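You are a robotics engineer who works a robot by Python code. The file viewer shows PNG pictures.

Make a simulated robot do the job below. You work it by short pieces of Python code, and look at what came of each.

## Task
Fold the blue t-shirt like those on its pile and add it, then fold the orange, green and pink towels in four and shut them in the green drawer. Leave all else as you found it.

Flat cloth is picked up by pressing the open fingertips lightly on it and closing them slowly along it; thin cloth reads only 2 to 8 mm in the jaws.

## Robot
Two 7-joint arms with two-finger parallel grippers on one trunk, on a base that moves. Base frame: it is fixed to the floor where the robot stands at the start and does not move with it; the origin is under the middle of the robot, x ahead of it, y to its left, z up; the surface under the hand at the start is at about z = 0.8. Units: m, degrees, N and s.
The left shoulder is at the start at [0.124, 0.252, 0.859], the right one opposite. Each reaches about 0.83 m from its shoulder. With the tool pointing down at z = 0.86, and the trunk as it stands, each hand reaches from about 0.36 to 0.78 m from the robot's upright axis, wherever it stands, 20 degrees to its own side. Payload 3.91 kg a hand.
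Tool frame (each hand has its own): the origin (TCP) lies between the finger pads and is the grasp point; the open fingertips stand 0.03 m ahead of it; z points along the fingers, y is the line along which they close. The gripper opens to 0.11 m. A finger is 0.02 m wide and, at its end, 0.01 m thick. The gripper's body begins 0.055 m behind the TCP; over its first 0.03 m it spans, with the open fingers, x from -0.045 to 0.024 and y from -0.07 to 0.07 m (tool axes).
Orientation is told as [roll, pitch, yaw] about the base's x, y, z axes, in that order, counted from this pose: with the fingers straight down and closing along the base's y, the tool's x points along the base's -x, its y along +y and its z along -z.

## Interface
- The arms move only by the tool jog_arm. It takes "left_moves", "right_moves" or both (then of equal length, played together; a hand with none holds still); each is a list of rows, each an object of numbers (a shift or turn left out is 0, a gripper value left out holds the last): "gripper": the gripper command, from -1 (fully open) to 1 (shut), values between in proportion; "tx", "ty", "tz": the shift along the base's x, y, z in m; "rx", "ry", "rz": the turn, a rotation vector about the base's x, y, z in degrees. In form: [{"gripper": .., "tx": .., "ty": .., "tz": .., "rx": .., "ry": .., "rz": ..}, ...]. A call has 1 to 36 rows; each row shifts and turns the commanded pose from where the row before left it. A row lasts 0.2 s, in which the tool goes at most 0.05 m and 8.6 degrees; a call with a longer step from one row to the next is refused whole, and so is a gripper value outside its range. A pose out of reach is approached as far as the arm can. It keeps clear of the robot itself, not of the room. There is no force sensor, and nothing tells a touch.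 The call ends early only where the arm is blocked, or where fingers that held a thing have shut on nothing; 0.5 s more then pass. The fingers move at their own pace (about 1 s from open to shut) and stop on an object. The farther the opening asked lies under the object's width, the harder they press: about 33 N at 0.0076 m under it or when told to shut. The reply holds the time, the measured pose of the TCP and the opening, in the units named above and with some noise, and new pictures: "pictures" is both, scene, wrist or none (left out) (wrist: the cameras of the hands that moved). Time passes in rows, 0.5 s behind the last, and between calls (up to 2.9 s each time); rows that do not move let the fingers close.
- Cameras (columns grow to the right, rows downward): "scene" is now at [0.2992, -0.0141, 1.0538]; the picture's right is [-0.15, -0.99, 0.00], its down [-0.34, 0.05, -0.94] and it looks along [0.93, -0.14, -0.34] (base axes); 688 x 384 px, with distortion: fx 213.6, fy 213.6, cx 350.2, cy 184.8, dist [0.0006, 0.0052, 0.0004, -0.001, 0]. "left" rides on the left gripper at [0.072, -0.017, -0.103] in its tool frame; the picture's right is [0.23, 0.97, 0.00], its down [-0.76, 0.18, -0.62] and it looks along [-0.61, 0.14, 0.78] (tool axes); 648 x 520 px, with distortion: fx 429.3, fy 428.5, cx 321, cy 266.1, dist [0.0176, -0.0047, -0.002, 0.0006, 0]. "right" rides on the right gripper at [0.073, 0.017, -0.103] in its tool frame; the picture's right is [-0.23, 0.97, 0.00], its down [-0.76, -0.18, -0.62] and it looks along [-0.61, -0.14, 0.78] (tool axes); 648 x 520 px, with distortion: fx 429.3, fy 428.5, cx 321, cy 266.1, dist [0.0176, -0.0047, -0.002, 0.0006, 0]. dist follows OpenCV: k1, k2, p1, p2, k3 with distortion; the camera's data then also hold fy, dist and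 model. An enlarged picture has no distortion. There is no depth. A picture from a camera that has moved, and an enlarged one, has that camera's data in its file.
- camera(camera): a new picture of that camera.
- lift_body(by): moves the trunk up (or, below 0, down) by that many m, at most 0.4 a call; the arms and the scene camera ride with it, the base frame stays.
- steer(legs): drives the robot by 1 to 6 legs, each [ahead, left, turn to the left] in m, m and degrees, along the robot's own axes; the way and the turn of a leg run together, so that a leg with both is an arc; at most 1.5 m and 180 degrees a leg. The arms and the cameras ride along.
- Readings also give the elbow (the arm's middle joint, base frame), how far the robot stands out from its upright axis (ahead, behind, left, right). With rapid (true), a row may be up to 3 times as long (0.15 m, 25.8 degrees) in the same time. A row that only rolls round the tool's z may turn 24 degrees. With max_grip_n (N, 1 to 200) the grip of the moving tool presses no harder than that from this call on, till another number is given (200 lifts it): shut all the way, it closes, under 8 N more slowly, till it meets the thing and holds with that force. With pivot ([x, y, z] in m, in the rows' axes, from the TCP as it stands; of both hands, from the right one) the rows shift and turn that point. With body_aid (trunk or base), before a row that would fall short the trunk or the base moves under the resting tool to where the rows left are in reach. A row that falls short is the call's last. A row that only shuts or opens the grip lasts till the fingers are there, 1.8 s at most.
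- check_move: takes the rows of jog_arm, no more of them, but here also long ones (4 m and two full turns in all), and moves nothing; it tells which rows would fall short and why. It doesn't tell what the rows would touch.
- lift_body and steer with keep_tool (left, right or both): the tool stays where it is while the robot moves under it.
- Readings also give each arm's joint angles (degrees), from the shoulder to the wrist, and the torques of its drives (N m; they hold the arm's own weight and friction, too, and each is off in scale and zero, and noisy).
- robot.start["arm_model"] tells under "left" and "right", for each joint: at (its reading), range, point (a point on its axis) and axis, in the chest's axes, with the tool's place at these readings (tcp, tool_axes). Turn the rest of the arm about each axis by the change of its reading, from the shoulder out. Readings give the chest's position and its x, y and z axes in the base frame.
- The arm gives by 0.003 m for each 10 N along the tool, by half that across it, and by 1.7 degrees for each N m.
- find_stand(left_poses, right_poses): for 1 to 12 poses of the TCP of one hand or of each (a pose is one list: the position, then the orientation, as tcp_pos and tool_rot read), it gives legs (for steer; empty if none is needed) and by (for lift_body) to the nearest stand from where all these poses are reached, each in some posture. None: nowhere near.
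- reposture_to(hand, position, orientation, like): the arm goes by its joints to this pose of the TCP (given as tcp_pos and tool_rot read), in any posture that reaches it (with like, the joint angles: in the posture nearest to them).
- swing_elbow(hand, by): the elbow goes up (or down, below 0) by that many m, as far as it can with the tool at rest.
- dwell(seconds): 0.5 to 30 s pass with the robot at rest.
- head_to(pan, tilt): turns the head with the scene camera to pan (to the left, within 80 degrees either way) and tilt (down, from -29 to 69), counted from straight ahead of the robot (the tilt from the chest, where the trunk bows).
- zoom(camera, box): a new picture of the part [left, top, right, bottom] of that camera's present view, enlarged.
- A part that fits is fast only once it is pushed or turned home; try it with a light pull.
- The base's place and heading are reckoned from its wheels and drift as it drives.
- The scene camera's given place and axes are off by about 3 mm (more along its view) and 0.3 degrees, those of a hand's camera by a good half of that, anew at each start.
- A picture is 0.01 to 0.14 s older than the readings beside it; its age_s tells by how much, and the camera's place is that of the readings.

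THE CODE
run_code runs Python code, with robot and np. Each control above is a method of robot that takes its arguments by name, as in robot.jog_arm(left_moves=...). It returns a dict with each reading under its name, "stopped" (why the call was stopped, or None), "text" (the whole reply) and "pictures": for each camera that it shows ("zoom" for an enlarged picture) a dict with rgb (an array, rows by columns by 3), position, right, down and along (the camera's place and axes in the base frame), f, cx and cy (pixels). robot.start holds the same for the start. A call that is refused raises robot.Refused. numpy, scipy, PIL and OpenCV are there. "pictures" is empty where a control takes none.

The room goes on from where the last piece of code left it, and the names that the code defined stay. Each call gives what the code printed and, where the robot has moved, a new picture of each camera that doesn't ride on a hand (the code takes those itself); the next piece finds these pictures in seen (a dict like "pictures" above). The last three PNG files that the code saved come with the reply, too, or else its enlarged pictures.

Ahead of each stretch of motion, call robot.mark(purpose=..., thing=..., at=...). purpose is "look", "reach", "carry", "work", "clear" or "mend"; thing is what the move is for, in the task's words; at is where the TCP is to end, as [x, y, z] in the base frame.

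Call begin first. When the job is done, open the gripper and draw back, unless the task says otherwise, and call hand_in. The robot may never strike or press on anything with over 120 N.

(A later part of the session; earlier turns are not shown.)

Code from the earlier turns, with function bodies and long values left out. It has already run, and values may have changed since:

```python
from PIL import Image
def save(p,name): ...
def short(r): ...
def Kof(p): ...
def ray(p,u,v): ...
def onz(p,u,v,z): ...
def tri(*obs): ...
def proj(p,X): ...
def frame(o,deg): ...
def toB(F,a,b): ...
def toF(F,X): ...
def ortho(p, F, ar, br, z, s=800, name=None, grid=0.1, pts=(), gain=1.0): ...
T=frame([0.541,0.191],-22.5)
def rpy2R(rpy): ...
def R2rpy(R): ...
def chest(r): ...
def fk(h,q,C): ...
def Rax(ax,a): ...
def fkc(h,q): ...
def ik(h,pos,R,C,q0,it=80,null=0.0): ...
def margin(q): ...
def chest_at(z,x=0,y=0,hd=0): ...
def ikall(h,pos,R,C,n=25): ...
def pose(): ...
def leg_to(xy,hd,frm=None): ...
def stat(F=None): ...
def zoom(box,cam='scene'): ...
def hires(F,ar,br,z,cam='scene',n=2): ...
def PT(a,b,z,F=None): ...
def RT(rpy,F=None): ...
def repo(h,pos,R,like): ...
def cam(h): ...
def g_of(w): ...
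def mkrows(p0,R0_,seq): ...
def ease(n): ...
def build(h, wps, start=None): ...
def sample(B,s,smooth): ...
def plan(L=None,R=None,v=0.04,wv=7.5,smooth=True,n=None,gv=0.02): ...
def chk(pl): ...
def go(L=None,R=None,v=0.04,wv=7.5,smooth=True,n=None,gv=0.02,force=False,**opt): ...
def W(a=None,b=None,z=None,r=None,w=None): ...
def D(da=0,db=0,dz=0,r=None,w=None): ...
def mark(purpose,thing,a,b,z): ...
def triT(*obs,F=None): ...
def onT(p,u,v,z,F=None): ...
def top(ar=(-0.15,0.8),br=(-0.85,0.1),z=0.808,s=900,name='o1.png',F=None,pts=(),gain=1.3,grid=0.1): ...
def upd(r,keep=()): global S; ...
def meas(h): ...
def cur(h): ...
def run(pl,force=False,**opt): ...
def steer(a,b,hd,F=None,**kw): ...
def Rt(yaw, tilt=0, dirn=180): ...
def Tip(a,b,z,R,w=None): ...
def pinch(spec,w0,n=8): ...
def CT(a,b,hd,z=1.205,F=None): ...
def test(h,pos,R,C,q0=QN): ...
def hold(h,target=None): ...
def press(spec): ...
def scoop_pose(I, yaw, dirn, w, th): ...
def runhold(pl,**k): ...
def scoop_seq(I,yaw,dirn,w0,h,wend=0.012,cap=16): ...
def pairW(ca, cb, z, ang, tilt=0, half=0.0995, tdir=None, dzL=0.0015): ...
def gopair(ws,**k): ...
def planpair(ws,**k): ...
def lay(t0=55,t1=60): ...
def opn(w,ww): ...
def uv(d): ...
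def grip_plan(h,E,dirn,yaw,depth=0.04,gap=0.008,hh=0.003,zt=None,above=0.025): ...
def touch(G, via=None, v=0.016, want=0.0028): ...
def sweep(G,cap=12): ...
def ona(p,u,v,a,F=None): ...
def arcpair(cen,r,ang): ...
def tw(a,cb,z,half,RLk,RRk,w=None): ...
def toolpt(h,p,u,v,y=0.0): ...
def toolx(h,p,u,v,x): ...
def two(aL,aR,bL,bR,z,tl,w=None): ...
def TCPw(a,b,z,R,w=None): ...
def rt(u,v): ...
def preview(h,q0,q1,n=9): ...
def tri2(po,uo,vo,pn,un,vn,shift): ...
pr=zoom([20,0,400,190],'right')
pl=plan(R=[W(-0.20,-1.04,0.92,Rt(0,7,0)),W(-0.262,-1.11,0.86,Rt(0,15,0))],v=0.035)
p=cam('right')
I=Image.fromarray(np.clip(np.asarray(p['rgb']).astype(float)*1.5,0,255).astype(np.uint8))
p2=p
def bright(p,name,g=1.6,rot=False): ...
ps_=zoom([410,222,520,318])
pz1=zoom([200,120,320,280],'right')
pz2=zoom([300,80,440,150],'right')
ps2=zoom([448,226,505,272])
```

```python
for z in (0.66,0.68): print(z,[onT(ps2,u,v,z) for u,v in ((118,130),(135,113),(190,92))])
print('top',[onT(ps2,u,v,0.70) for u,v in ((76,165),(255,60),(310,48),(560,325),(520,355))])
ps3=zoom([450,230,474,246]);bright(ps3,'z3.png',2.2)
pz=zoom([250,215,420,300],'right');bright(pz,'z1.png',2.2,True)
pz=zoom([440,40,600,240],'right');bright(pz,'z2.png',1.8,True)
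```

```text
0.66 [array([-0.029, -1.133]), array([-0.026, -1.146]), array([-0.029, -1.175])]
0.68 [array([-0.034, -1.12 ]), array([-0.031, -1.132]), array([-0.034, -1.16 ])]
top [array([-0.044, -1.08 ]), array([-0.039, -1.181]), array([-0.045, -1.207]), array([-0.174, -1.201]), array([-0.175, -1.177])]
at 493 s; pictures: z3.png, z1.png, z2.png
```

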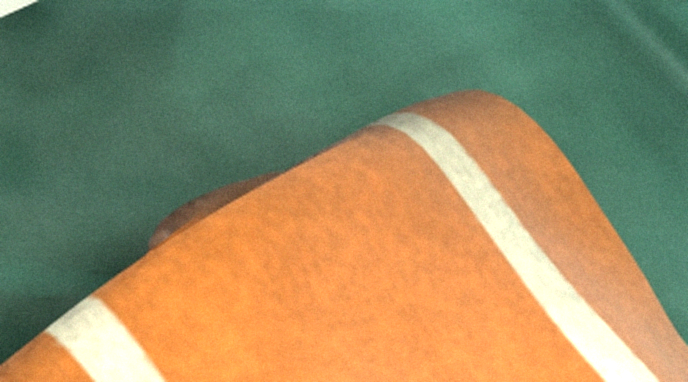

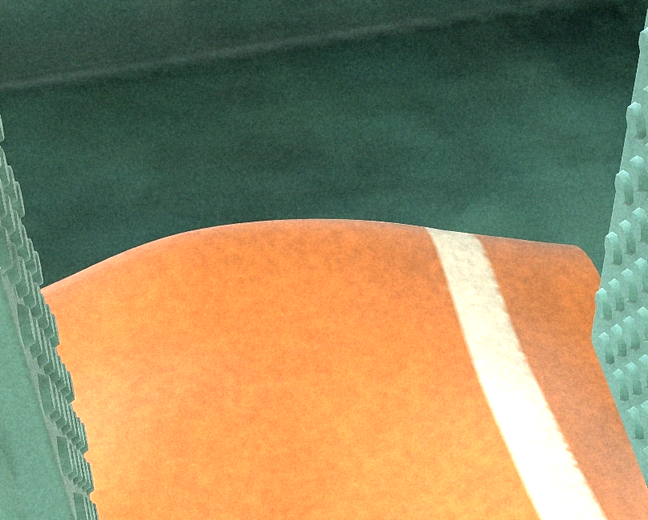

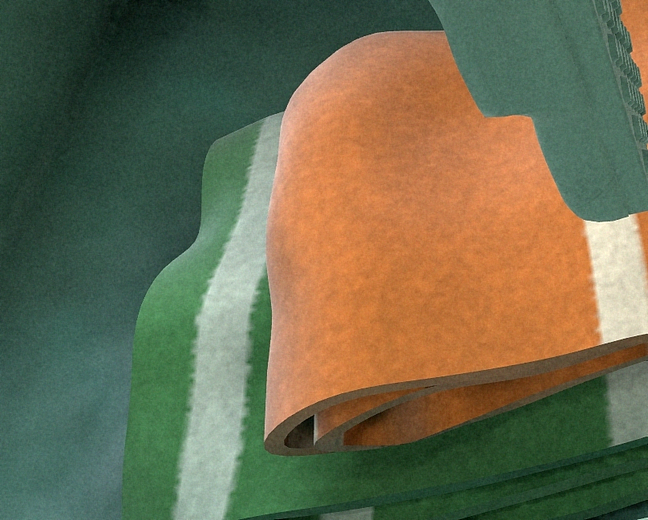

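```python
mark('mend','orange towel',-0.118,-0.99,0.72)
pl=plan(R=[W(-0.185,-1.04,0.86,Rt(0,8,-60)),Tip(-0.118,-0.992,0.765,Rt(0,14,-90),0.06)],v=0.035)
print(chk(pl));run(pl);stat()
p3=cam('right');bright(p3,'r.png',1.5)
```

```text
every row is in reach
right rows 8 err mm [ 0.3 -0.2 -0. ] tq [16.69, 1.38, 8.05, 3.73]
t 494.7 base [-0.348 -0.579] -25.6 chest z 1.2039 out [0.43, 0.28, 0.63, 0.56] stopped None
  left [0.1192, -0.4585, 1.0] [ -0.   -0.2 -35.4] w 0.0494 q [88, 70, -66, 129, 86, -97, 48] elb z 1.1561
  right [-0.1177, -0.9849, 0.7941] [-13.8  -0.1   0.4] w 0.0592 q [90, 50, -108, 117, 52, -79, 52] elb z 1.1069
at 495 s; pictures: scene, r.png
```

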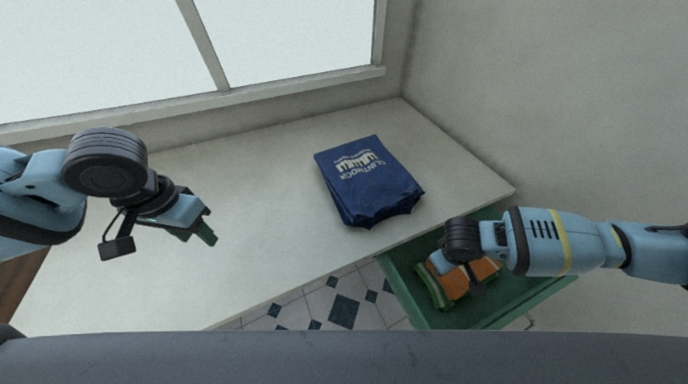

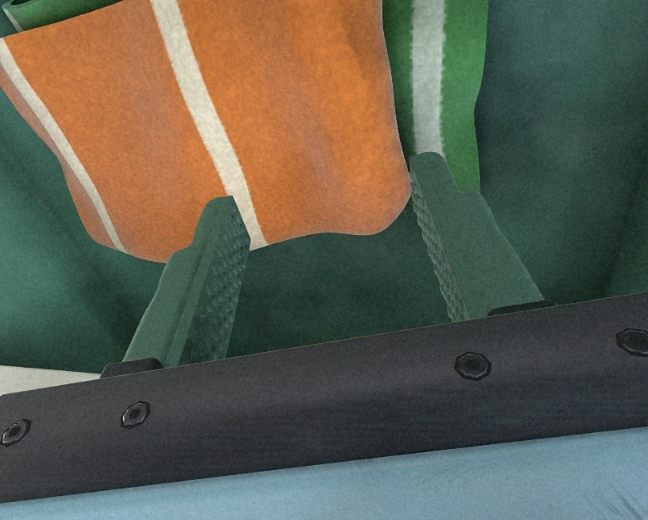

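```python
def campos(p): return np.r_[toF(T,np.array(p['position'])),p['position'][2]]
print(campos(p2),campos(p3),campos(ps_))
ims=[]
for q in (p2,p3,ps_):
    ortho(q,T,(-0.22,-0.02),(-1.1,-0.9),0.68,s=2000,name='t.png',grid=0.02,gain=1.7);ims.append(np.asarray(Image.open('t.png').convert('RGB')))
Image.fromarray(np.hstack(ims)).save('o.png')
```

```text
[-0.359 -1.093  0.942] [-0.191 -0.945  0.89 ] [-0.205 -0.651  1.373]
at 495 s; pictures: t.png, o.png
```

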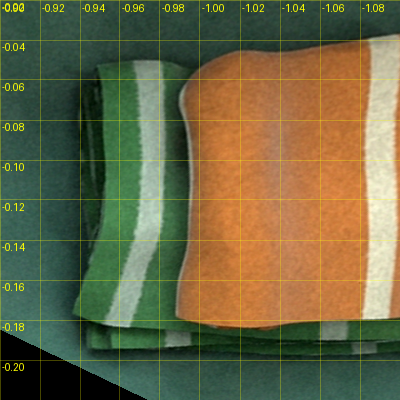

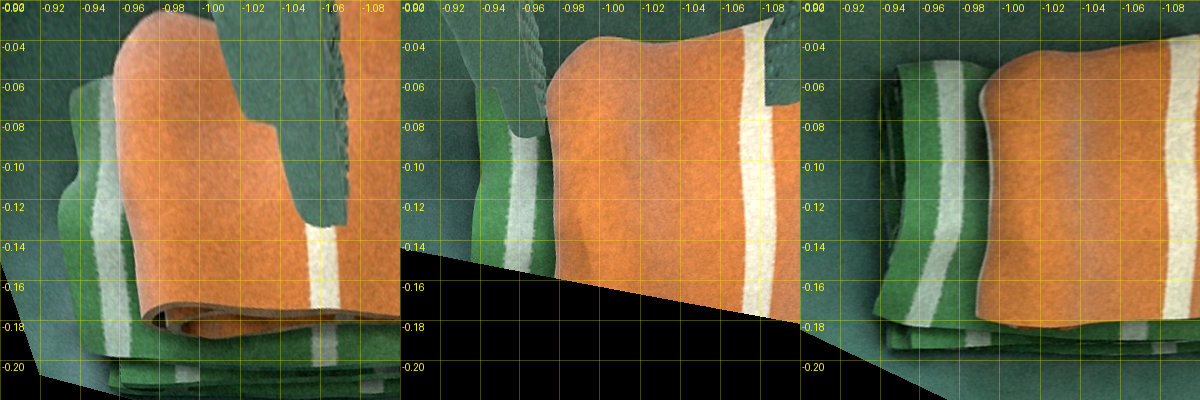

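```python
G={'right':grip_plan('right',(-0.116,-0.974),-90,0,depth=0.052,gap=0.008,hh=0.007,zt=0.671)}
g=G['right'];print(g['I'])
runhold(plan(R=[g['pre'],g['on']],v=0.018));stat()
p4=cam('right');bright(p4,'r.png',1.5)
p=zoom([400,235,500,320]);bright(p,'z.png',1.6)
```

```text
[-0.116 -1.026  0.675]
right rows 7 err mm [0.8 0.6 2.5] tq [15.26, 1.98, 5.62, 2.85]
t 496.4 base [-0.348 -0.579] -25.6 chest z 1.2039 out [0.44, 0.28, 0.63, 0.55] stopped None
  left [0.1192, -0.4581, 1.0] [ -0.   -0.2 -35.4] w 0.0494 q [88, 70, -67, 129, 86, -97, 48] elb z 1.1561
  right [-0.1152, -0.9926, 0.7043] [-5.8  0.  -0.2] w 0.0592 q [81, 47, -108, 101, 54, -62, 44] elb z 1.069
at 497 s; pictures: scene, r.png, z.png
```

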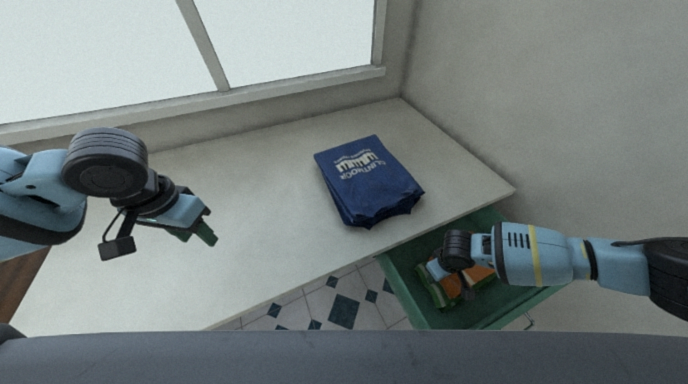

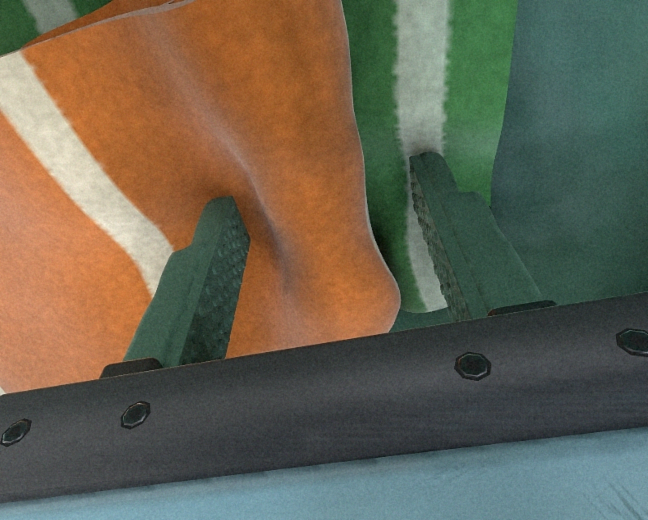

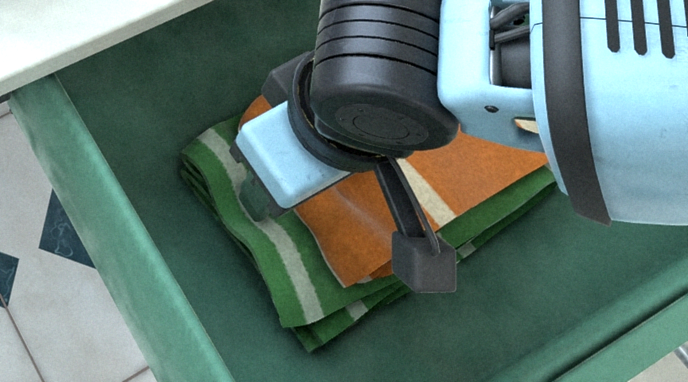

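```python
I=g['I'].copy()
runhold(plan(R=[scoop_pose(I,0,-90,0.048,0.5),scoop_pose(I,0,-90,0.034,0.0)],gv=0.006,smooth=False));stat()
p4=cam('right');bright(p4,'r.png',1.5)
p=zoom([400,235,500,320]);bright(p,'z.png',1.6)
```

```text
right rows 6 err mm [1.6 2.  2. ] tq [14.65, 2.8, 6.37, 2.12]
t 499.8 base [-0.348 -0.579] -25.6 chest z 1.2038 out [0.45, 0.28, 0.63, 0.56] stopped None
  left [0.1192, -0.4581, 1.0] [ -0.   -0.2 -35.4] w 0.0494 q [88, 70, -66, 129, 86, -97, 48] elb z 1.1561
  right [-0.1144, -1.007, 0.707] [-0.1  0.1 -0.3] w 0.0338 q [82, 50, -107, 99, 62, -57, 36] elb z 1.0761
at 500 s; pictures: scene, r.png, z.png
```

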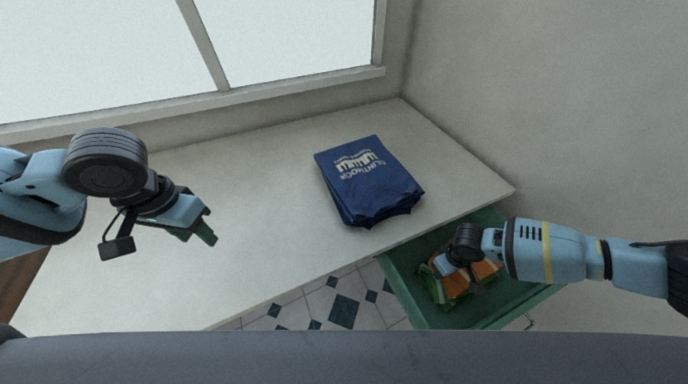

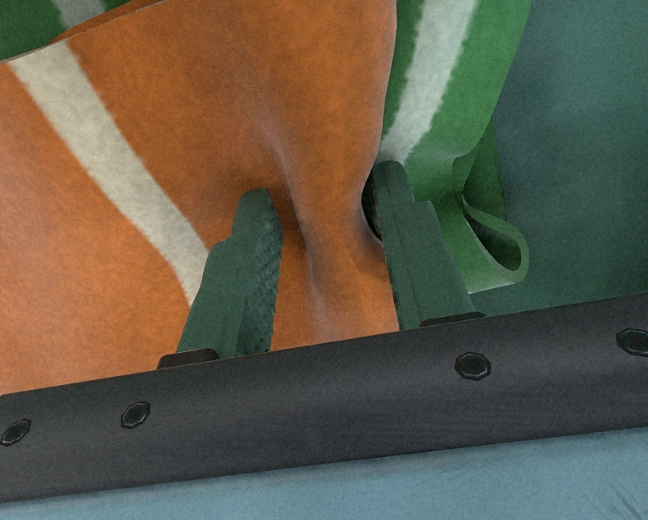

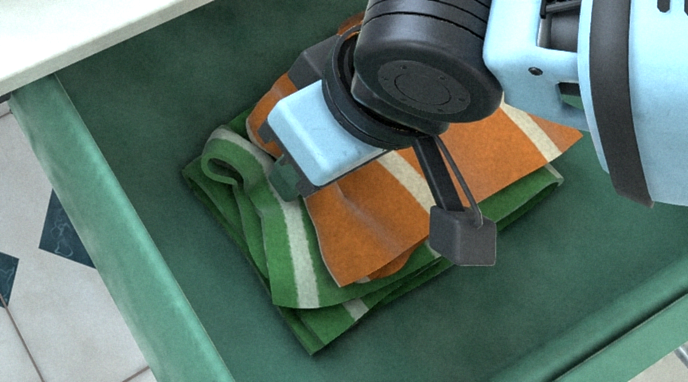

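```python
I2=I+np.array([0,0.002,0.011])
runhold(plan(R=[scoop_pose(I2,0,-90,0.034,-6)],n=3));stat()
p4=cam('right');bright(p4,'r.png',1.5)
p=zoom([400,235,500,320]);bright(p,'z.png',1.6)
```

```text
right rows 3 err mm [ 0.8 -0.3  0.6] tq [16.25, 2.3, 7.99, 2.95]
t 504.4 base [-0.348 -0.579] -25.6 chest z 1.2038 out [0.46, 0.28, 0.63, 0.57] stopped None
  left [0.1192, -0.4584, 1.0001] [ -0.   -0.2 -35.4] w 0.0494 q [88, 70, -66, 129, 86, -97, 48] elb z 1.1561
  right [-0.1152, -1.0105, 0.7182] [ 6.1 -0.1 -0.3] w 0.0333 q [82, 52, -105, 98, 70, -54, 27] elb z 1.084
at 505 s; pictures: scene, r.png, z.png
```

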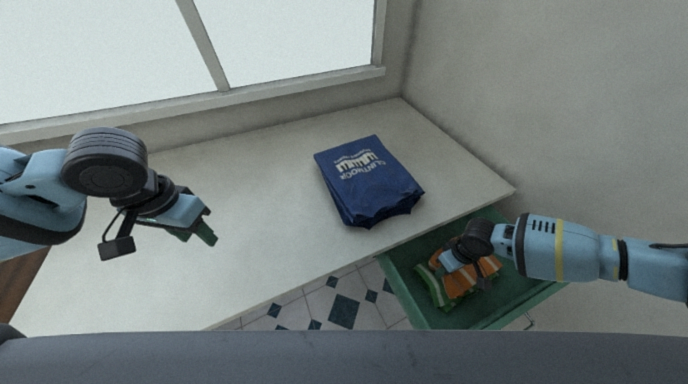

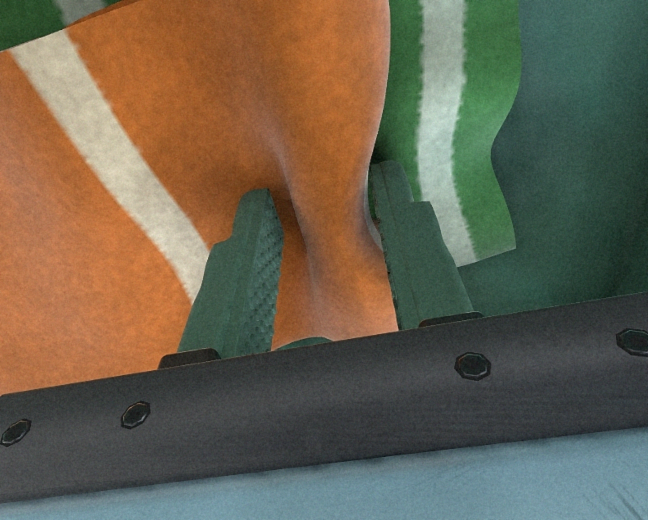

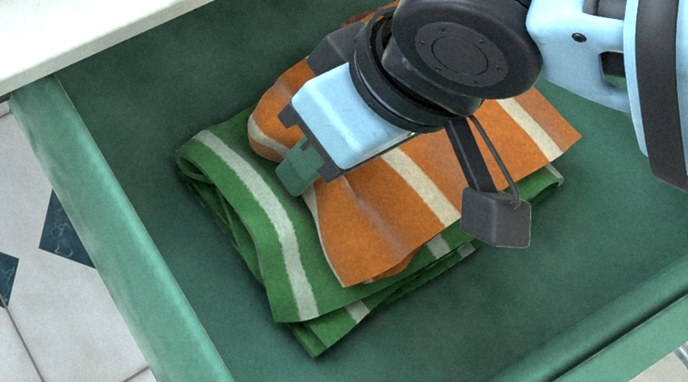

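```python
sq=[scoop_pose(I2,0,-90,0.024,-3),scoop_pose(I2,0,-90,0.017,0)];l=dict(sq[-1]);l['w']=0.0
runhold(plan(R=sq+[l],gv=0.006,smooth=False));stat()
p4=cam('right');bright(p4,'r.png',1.5)
p=zoom([400,235,500,320]);bright(p,'z.png',1.6)
```

```text
right rows 7 err mm [0.3 0.7 0.5] tq [16.14, 2.45, 7.07, 3.02]
t 507.0 base [-0.348 -0.579] -25.6 chest z 1.2038 out [0.45, 0.28, 0.63, 0.57] stopped None
  left [0.1193, -0.4583, 1.0] [ -0.   -0.2 -35.4] w 0.0494 q [88, 70, -66, 129, 86, -97, 48] elb z 1.1561
  right [-0.1157, -1.0148, 0.7165] [ 0.2  0.1 -0.2] w 0.0117 q [82, 51, -106, 100, 63, -58, 34] elb z 1.0821
at 507 s; pictures: scene, r.png, z.png
```

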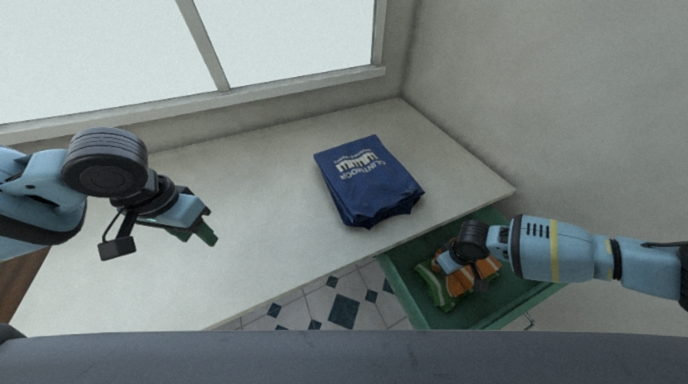

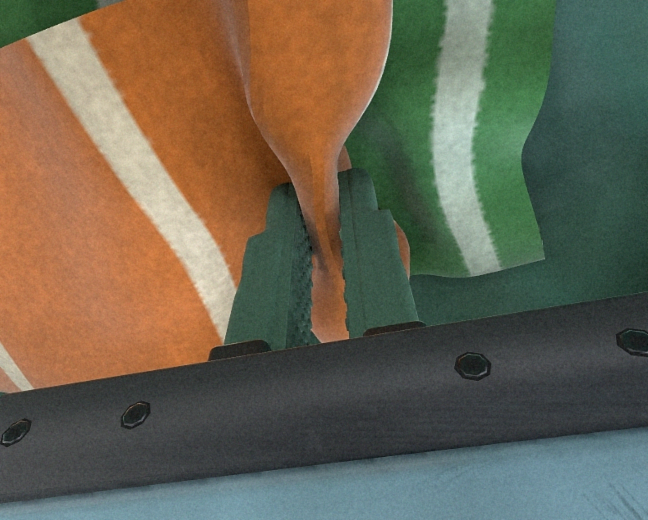

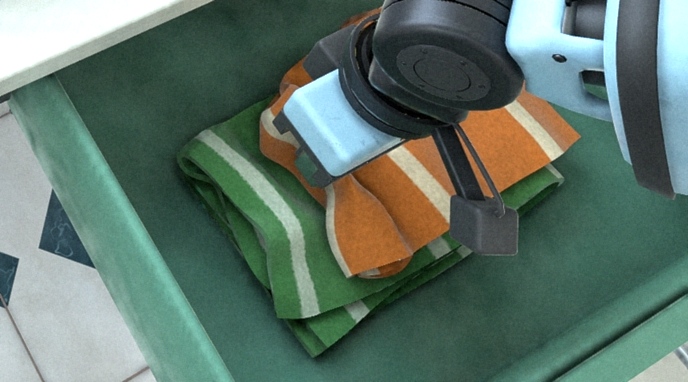

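```python
go(R=[Tip(-0.117,-1.035,0.73,Rt(0,4,-90)),Tip(-0.119,-1.085,0.785,Rt(0,8,-90)),Tip(-0.121,-1.15,0.835,Rt(0,10,-90))],v=0.02);stat()
p4=cam('right');bright(p4,'r.png',1.5)
p=zoom([410,205,530,320]);bright(p,'z.png',1.6)
```

```text
right rows 12 err mm [0.4 0.9 0.8] tq [16.85, 0.65, 9.32, 1.59]
t 509.8 base [-0.348 -0.579] -25.6 chest z 1.2041 out [0.49, 0.28, 0.63, 0.62] stopped None
  left [0.1192, -0.4585, 1.0] [ -0.   -0.2 -35.4] w 0.0494 q [88, 70, -67, 129, 86, -97, 48] elb z 1.1561
  right [-0.1206, -1.1439, 0.8653] [-9.9  0.  -0.1] w 0.0114 q [99, 67, -102, 106, 70, -73, 19] elb z 1.162
at 510 s; pictures: scene, r.png, z.png
```

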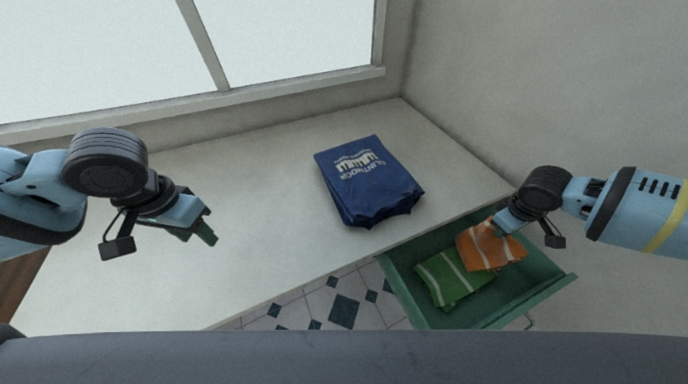

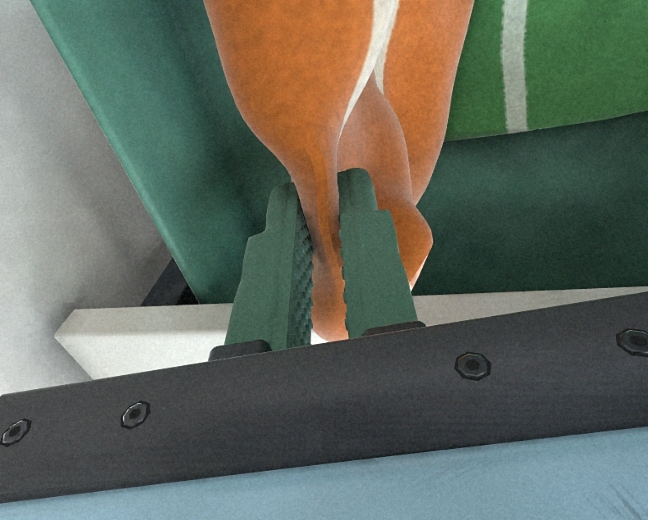

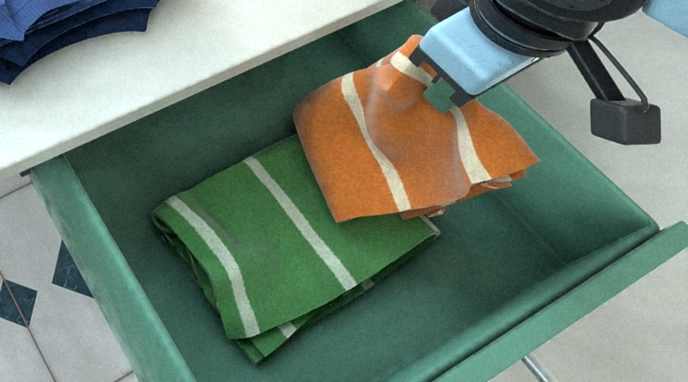

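```python
pz=zoom([450,212,535,280]);bright(pz,'z.png',1.6)
ps=top((-0.26,0.04),(-1.3,-0.9),0.675,2000,'o.png',grid=0.05,gain=1.7)
```

```text
at 510 s; pictures: z.png, o.png
```

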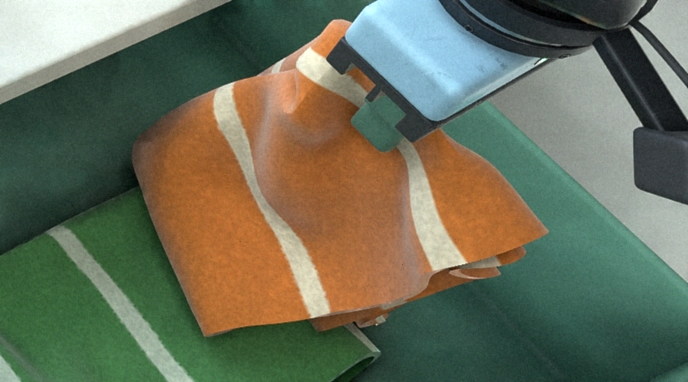

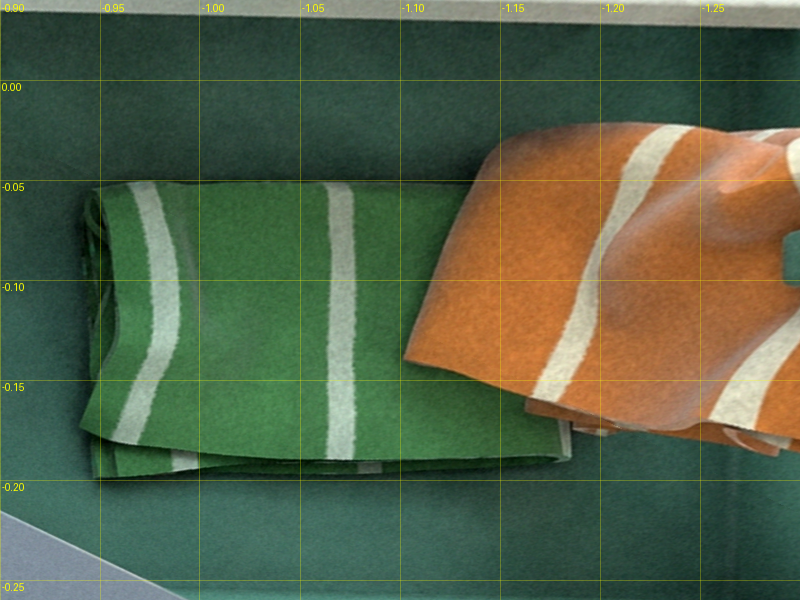

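```python
go(R=[Tip(-0.123,-1.18,0.875,Rt(0,12,-90)),Tip(-0.127,-1.215,0.905,Rt(0,16,-90))],v=0.02);stat()
upd(robot.dwell(seconds=1.0))
pzA=zoom([455,190,575,290]);bright(pzA,'z.png',1.6)
p4=cam('right');bright(p4,'r.png',1.5)
```

```text
right rows 6 err mm [ 0.  -0.2  0.1] tq [17.08, 0.65, 10.55, 1.03]
t 511.8 base [-0.348 -0.579] -25.6 chest z 1.2042 out [0.51, 0.28, 0.63, 0.63] stopped None
  left [0.1193, -0.4584, 1.0] [ -0.   -0.2 -35.4] w 0.0494 q [88, 70, -67, 129, 86, -97, 48] elb z 1.1561
  right [-0.127, -1.207, 0.9339] [-16.2   0.2   0.1] w 0.0114 q [105, 71, -98, 104, 69, -81, 10] elb z 1.1818
at 513 s; pictures: scene, z.png, r.png
```

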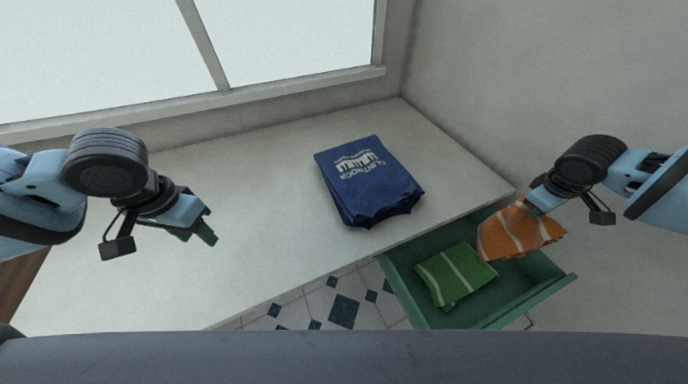

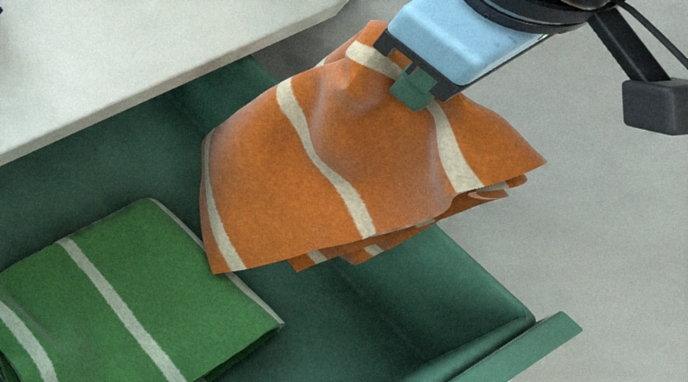

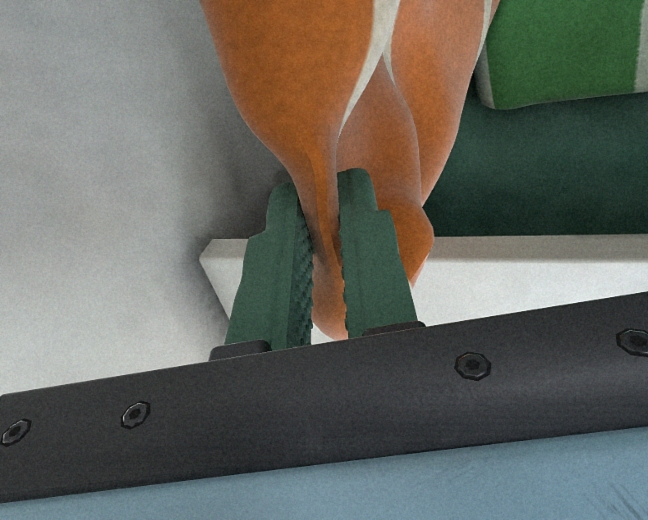

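```python
print([onT(pzA,213,273,z) for z in (0.67,0.69,0.71)],[onT(pzA,297,271,z) for z in (0.69,0.71)],[onT(pzA,355,264,z) for z in (0.69,0.71)])
mark('carry','orange towel',-0.127,-0.98,0.73)
pl=plan(R=[Tip(-0.128,-1.232,0.885,Rt(0,21,-90)),Tip(-0.128,-1.222,0.862,Rt(0,24,-90)),Tip(-0.128,-1.18,0.856,Rt(0,26,-90)),Tip(-0.128,-1.13,0.846,Rt(0,29,-90)),Tip(-0.128,-1.078,0.815,Rt(0,33,-90))],v=0.016)
print(chk(pl));run(pl);stat()
pz=zoom([420,205,540,310]);bright(pz,'z.png',1.6)
p4=cam('right');bright(p4,'r.png',1.5)
```

```text
[array([-0.132, -1.17 ]), array([-0.134, -1.155]), array([-0.136, -1.14 ])] [array([-0.164, -1.221]), array([-0.165, -1.204])] [array([-0.181, -1.271]), array([-0.182, -1.253])]
every row is in reach
right rows 15 err mm [-0.1 -0.4 -0.8] tq [16.38, 1.26, 7.99, 3.13]
t 516.8 base [-0.348 -0.579] -25.6 chest z 1.2027 out [0.44, 0.28, 0.63, 0.58] stopped None
  left [0.1193, -0.4584, 1.0] [ -0.   -0.2 -35.4] w 0.0494 q [88, 70, -66, 129, 86, -97, 48] elb z 1.155
  right [-0.1281, -1.0621, 0.8394] [-33.   -0.2   0. ] w 0.0112 q [94, 54, -109, 120, 42, -93, 51] elb z 1.126
at 517 s; pictures: scene, z.png, r.png
```

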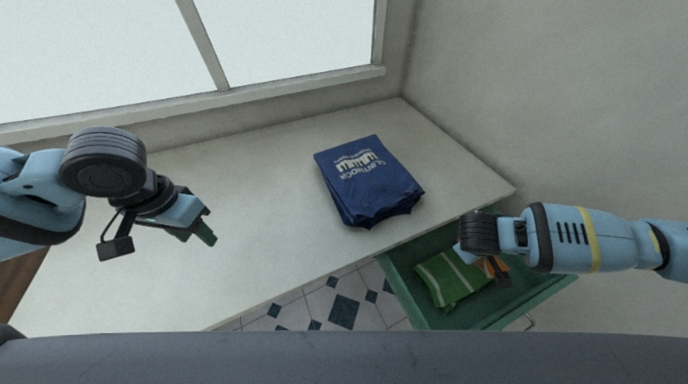

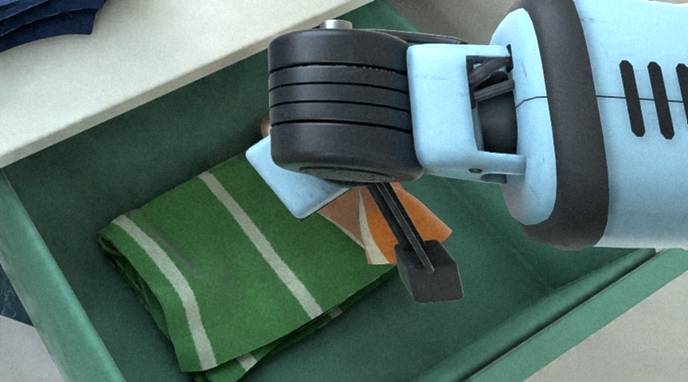

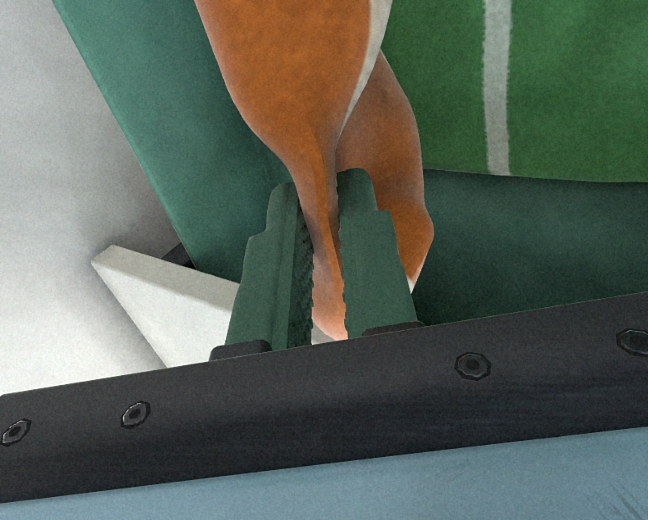

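```python
pl=plan(R=[Tip(-0.128,-1.038,0.778,Rt(0,35,-90)),Tip(-0.128,-1.012,0.738,Rt(0,36,-90)),Tip(-0.128,-1.0,0.712,Rt(0,36,-90))],v=0.016)
run(pl);stat()
pz=zoom([400,215,520,320]);bright(pz,'z.png',1.6)
p4=cam('right');bright(p4,'r.png',1.5)
ortho(p4,T,(-0.25,0.05),(-1.3,-0.9),0.685,s=2000,name='o.png',grid=0.05,gain=1.4)
```

```text
right rows 10 err mm [-0.4  0.1  0.3] tq [17.2, 1.24, 6.53, 4.47]
t 519.6 base [-0.348 -0.579] -25.6 chest z 1.2045 out [0.42, 0.28, 0.63, 0.5] stopped None
  left [0.1193, -0.4584, 0.9999] [ -0.   -0.2 -35.4] w 0.0494 q [88, 70, -67, 129, 86, -97, 48] elb z 1.1561
  right [-0.1284, -0.9823, 0.7366] [-35.8   0.1   0. ] w 0.0112 q [81, 36, -114, 108, 34, -95, 65] elb z 1.0488
at 520 s; pictures: scene, z.png, r.png, o.png
```

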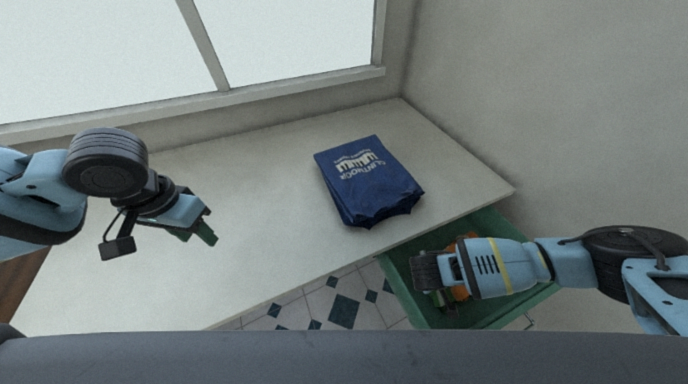

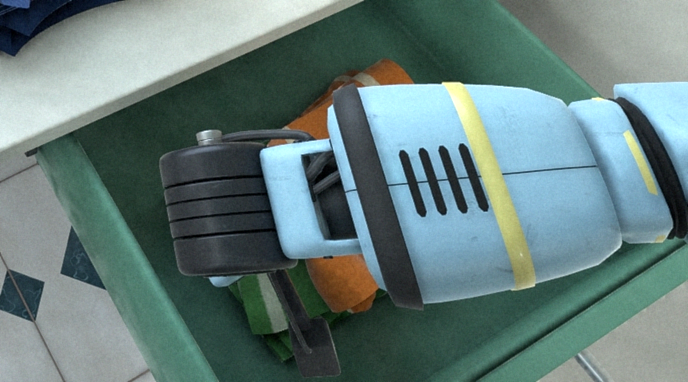

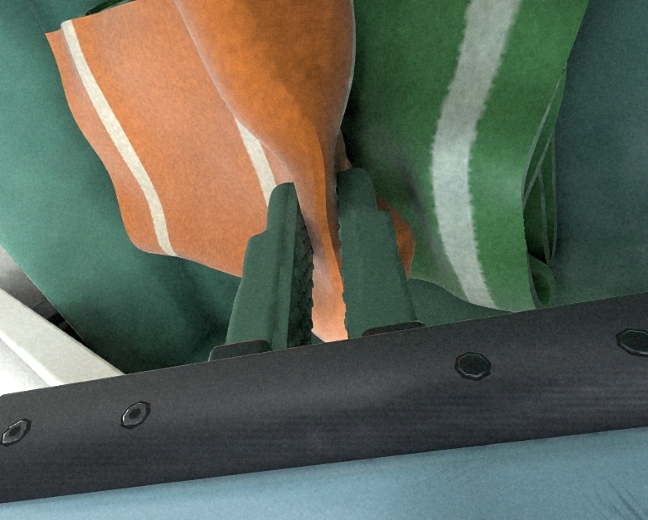

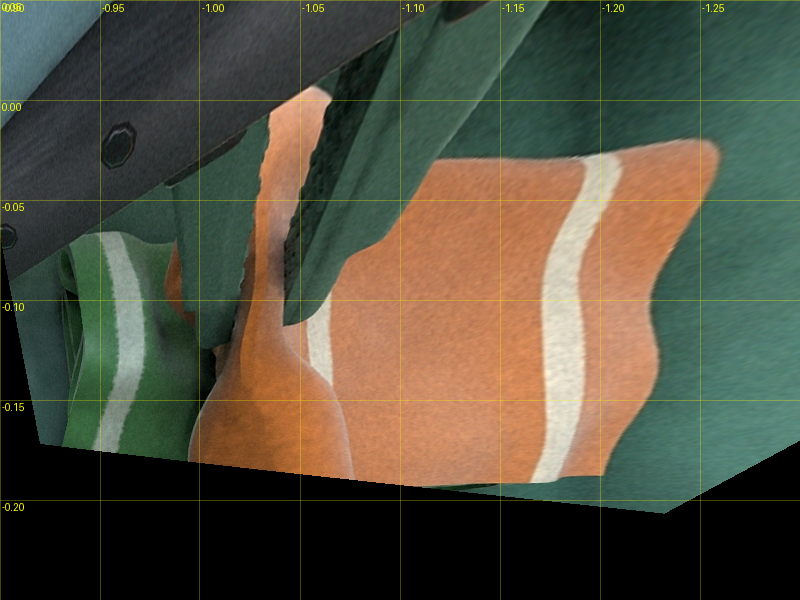

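```python
mark('clear','orange towel',-0.25,-1.08,0.87)
go(R=[Tip(-0.128,-0.999,0.709,Rt(0,36,-90),0.028)],n=2)
go(R=[Tip(-0.128,-0.981,0.718,Rt(0,31,-90),0.034),Tip(-0.128,-0.96,0.745,Rt(0,23,-90),0.04),Tip(-0.135,-0.965,0.80,Rt(0,13,-80),0.05),Tip(-0.18,-1.03,0.835,Rt(0,9,-30),0.06),W(-0.255,-1.10,0.865,Rt(0,14,0),0.07)],v=0.028)
stat()
p2=cam('right');bright(p2,'r.png',1.5,True)
ps_=zoom([405,222,520,318]);bright(ps_,'z.png',1.6)
```

```text
right rows 2 err mm [ 0.1  0.  -0.3] tq [17.27, 0.3, 6.78, 4.36]
right rows 13 err mm [ 0.2 -1.   0.2] tq [5.73, 3.29, 7.63, 2.47]
t 523.6 base [-0.348 -0.579] -25.6 chest z 1.2041 out [0.42, 0.28, 0.63, 0.65] stopped None
  left [0.1192, -0.4583, 1.0] [ -0.   -0.2 -35.4] w 0.0494 q [88, 70, -67, 129, 86, -97, 48] elb z 1.1561
  right [-0.2548, -1.101, 0.8652] [  0.1 -14.   -0.1] w 0.0697 q [86, 97, -99, 129, 67, -50, 13] elb z 1.1967
at 524 s; pictures: scene, r.png, z.png
```

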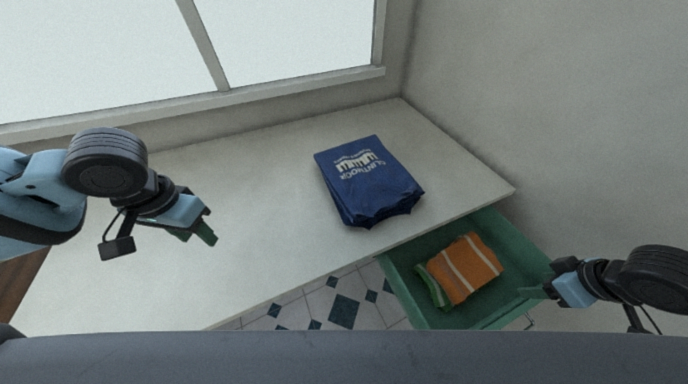

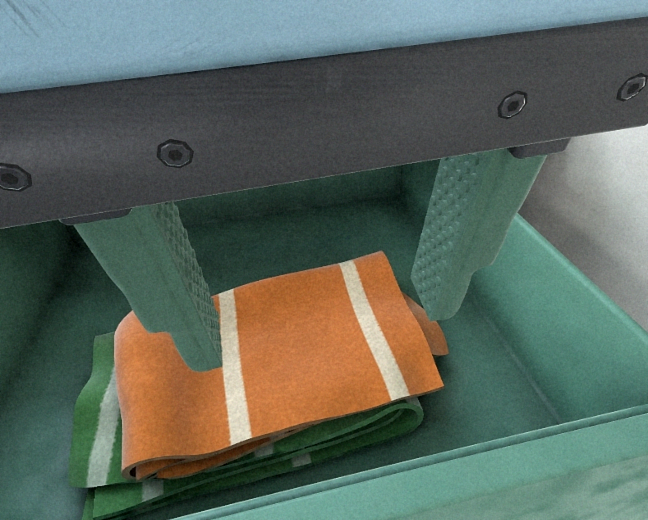

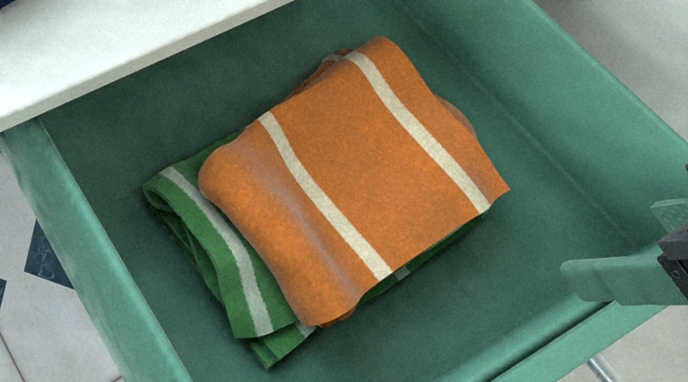

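```python
pz1=zoom([170,70,400,290],'right');bright(pz1,'z1.png',1.7,True)
pz2=zoom([380,0,620,220],'right');bright(pz2,'z2.png',1.7,True)
ps=top((-0.26,0.04),(-1.3,-0.9),0.685,2000,'o.png',grid=0.05,gain=1.7)
print(triT((ps_,510,189),(p2,648-443,520-386)),triT((ps_,476,131),(p2,648-447,520-353)),triT((ps_,380,36),(p2,648-383,520-251)),triT((ps_,267,116),(p2,648-226,520-291)),triT((ps_,385,277),(p2,648-240,520-441)))
```

```text
([-0.1886, -1.191, 0.6954], [0.0061, 0.0061]) ([-0.1429, -1.2209, 0.6719], [0.0105, 0.0105]) ([-0.045, -1.1964, 0.7044], [0.0054, 0.0054]) ([-0.0633, -1.0511, 0.7095], [0.0068, 0.0068]) ([-0.195, -1.0519, 0.699], [0.0055, 0.0055])
at 524 s; pictures: z1.png, z2.png, o.png
```

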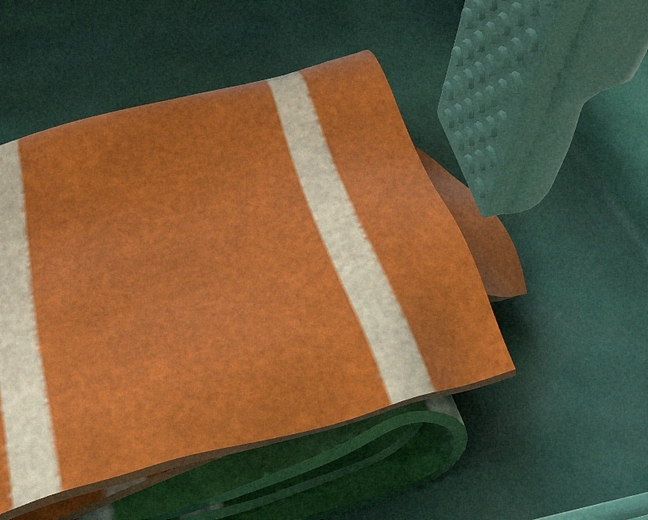

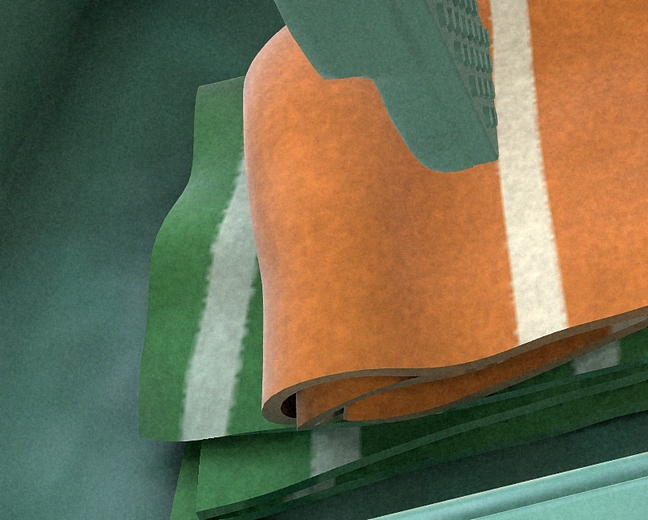

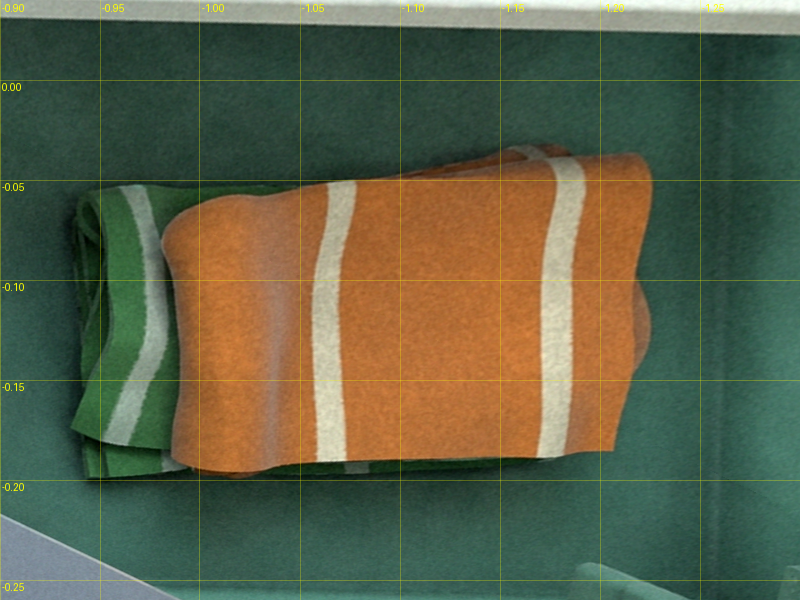

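```python
mark('work','orange towel',-0.06,-1.155,0.715)
Rb=Rt(0,18,0)
pl=plan(R=[Tip(-0.17,-1.135,0.79,Rt(0,16,0),0.05),Tip(-0.105,-1.152,0.73,Rb,0.042),Tip(-0.09,-1.155,0.69,Rb,0.042)],v=0.028)
print(chk(pl));run(pl);stat()
p4=cam('right');bright(p4,'r.png',1.5,True)
pz=zoom([415,215,530,310]);bright(pz,'z.png',1.6)
```

```text
every row is in reach
right rows 10 err mm [-0.2  0.8  0.3] tq [16.08, 3.94, 7.72, 1.39]
t 526.1 base [-0.348 -0.579] -25.6 chest z 1.2038 out [0.5, 0.28, 0.63, 0.6] stopped None
  left [0.1191, -0.4583, 1.0001] [ -0.   -0.2 -35.4] w 0.0494 q [88, 70, -66, 129, 86, -97, 48] elb z 1.1561
  right [-0.0995, -1.1542, 0.7188] [ -0.2 -18.    0.2] w 0.0417 q [81, 61, -103, 86, 72, -33, 8] elb z 1.0999
at 526 s; pictures: scene, r.png, z.png
```

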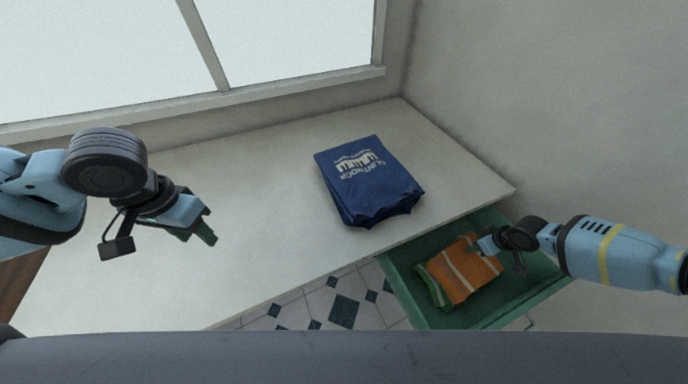

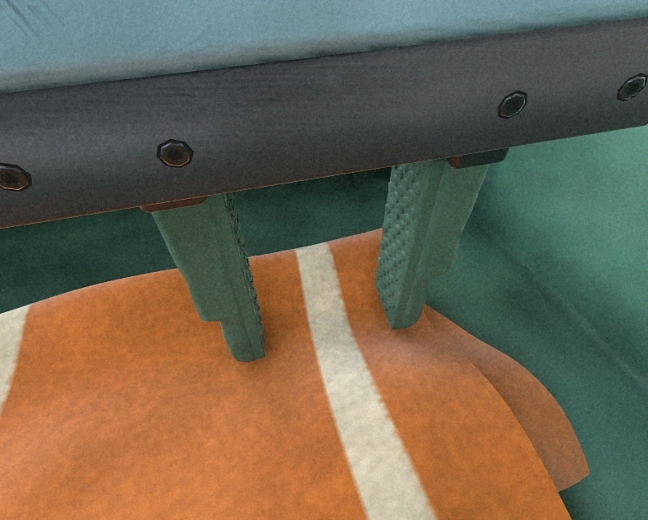

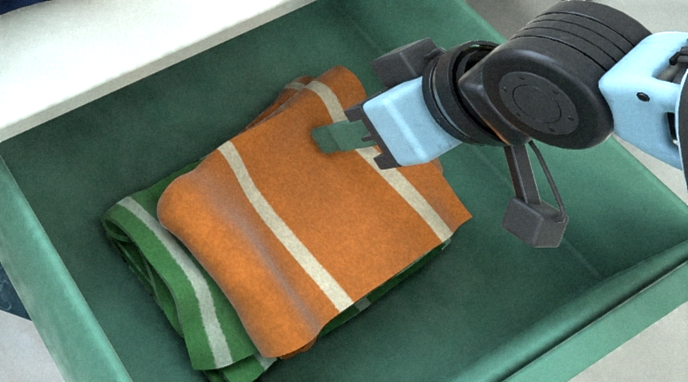

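```python
Rb=Rt(0,20,0)
go(R=[Tip(-0.085,-1.156,0.686,Rb),Tip(-0.06,-1.159,0.685,Rb)],v=0.007,smooth=False);stat()
p5=cam('right');bright(p5,'r.png',1.5,True)
pz=zoom([415,215,530,310]);bright(pz,'z.png',1.6)
ps=top((-0.26,0.04),(-1.3,-0.9),0.685,2000,'o.png',grid=0.05,gain=1.7)
```

```text
right rows 6 err mm [ 0.1  0.2 -0.2] tq [18.22, 3.4, 8.22, 1.0]
t 527.8 base [-0.348 -0.579] -25.6 chest z 1.2041 out [0.53, 0.28, 0.63, 0.58] stopped None
  left [0.1192, -0.4584, 0.9999] [ -0.   -0.2 -35.4] w 0.0494 q [88, 70, -67, 129, 86, -97, 48] elb z 1.1561
  right [-0.0702, -1.1588, 0.713] [  0.1 -19.7   0.1] w 0.0417 q [81, 57, -104, 79, 77, -31, 4] elb z 1.0921
at 528 s; pictures: scene, r.png, z.png, o.png
```

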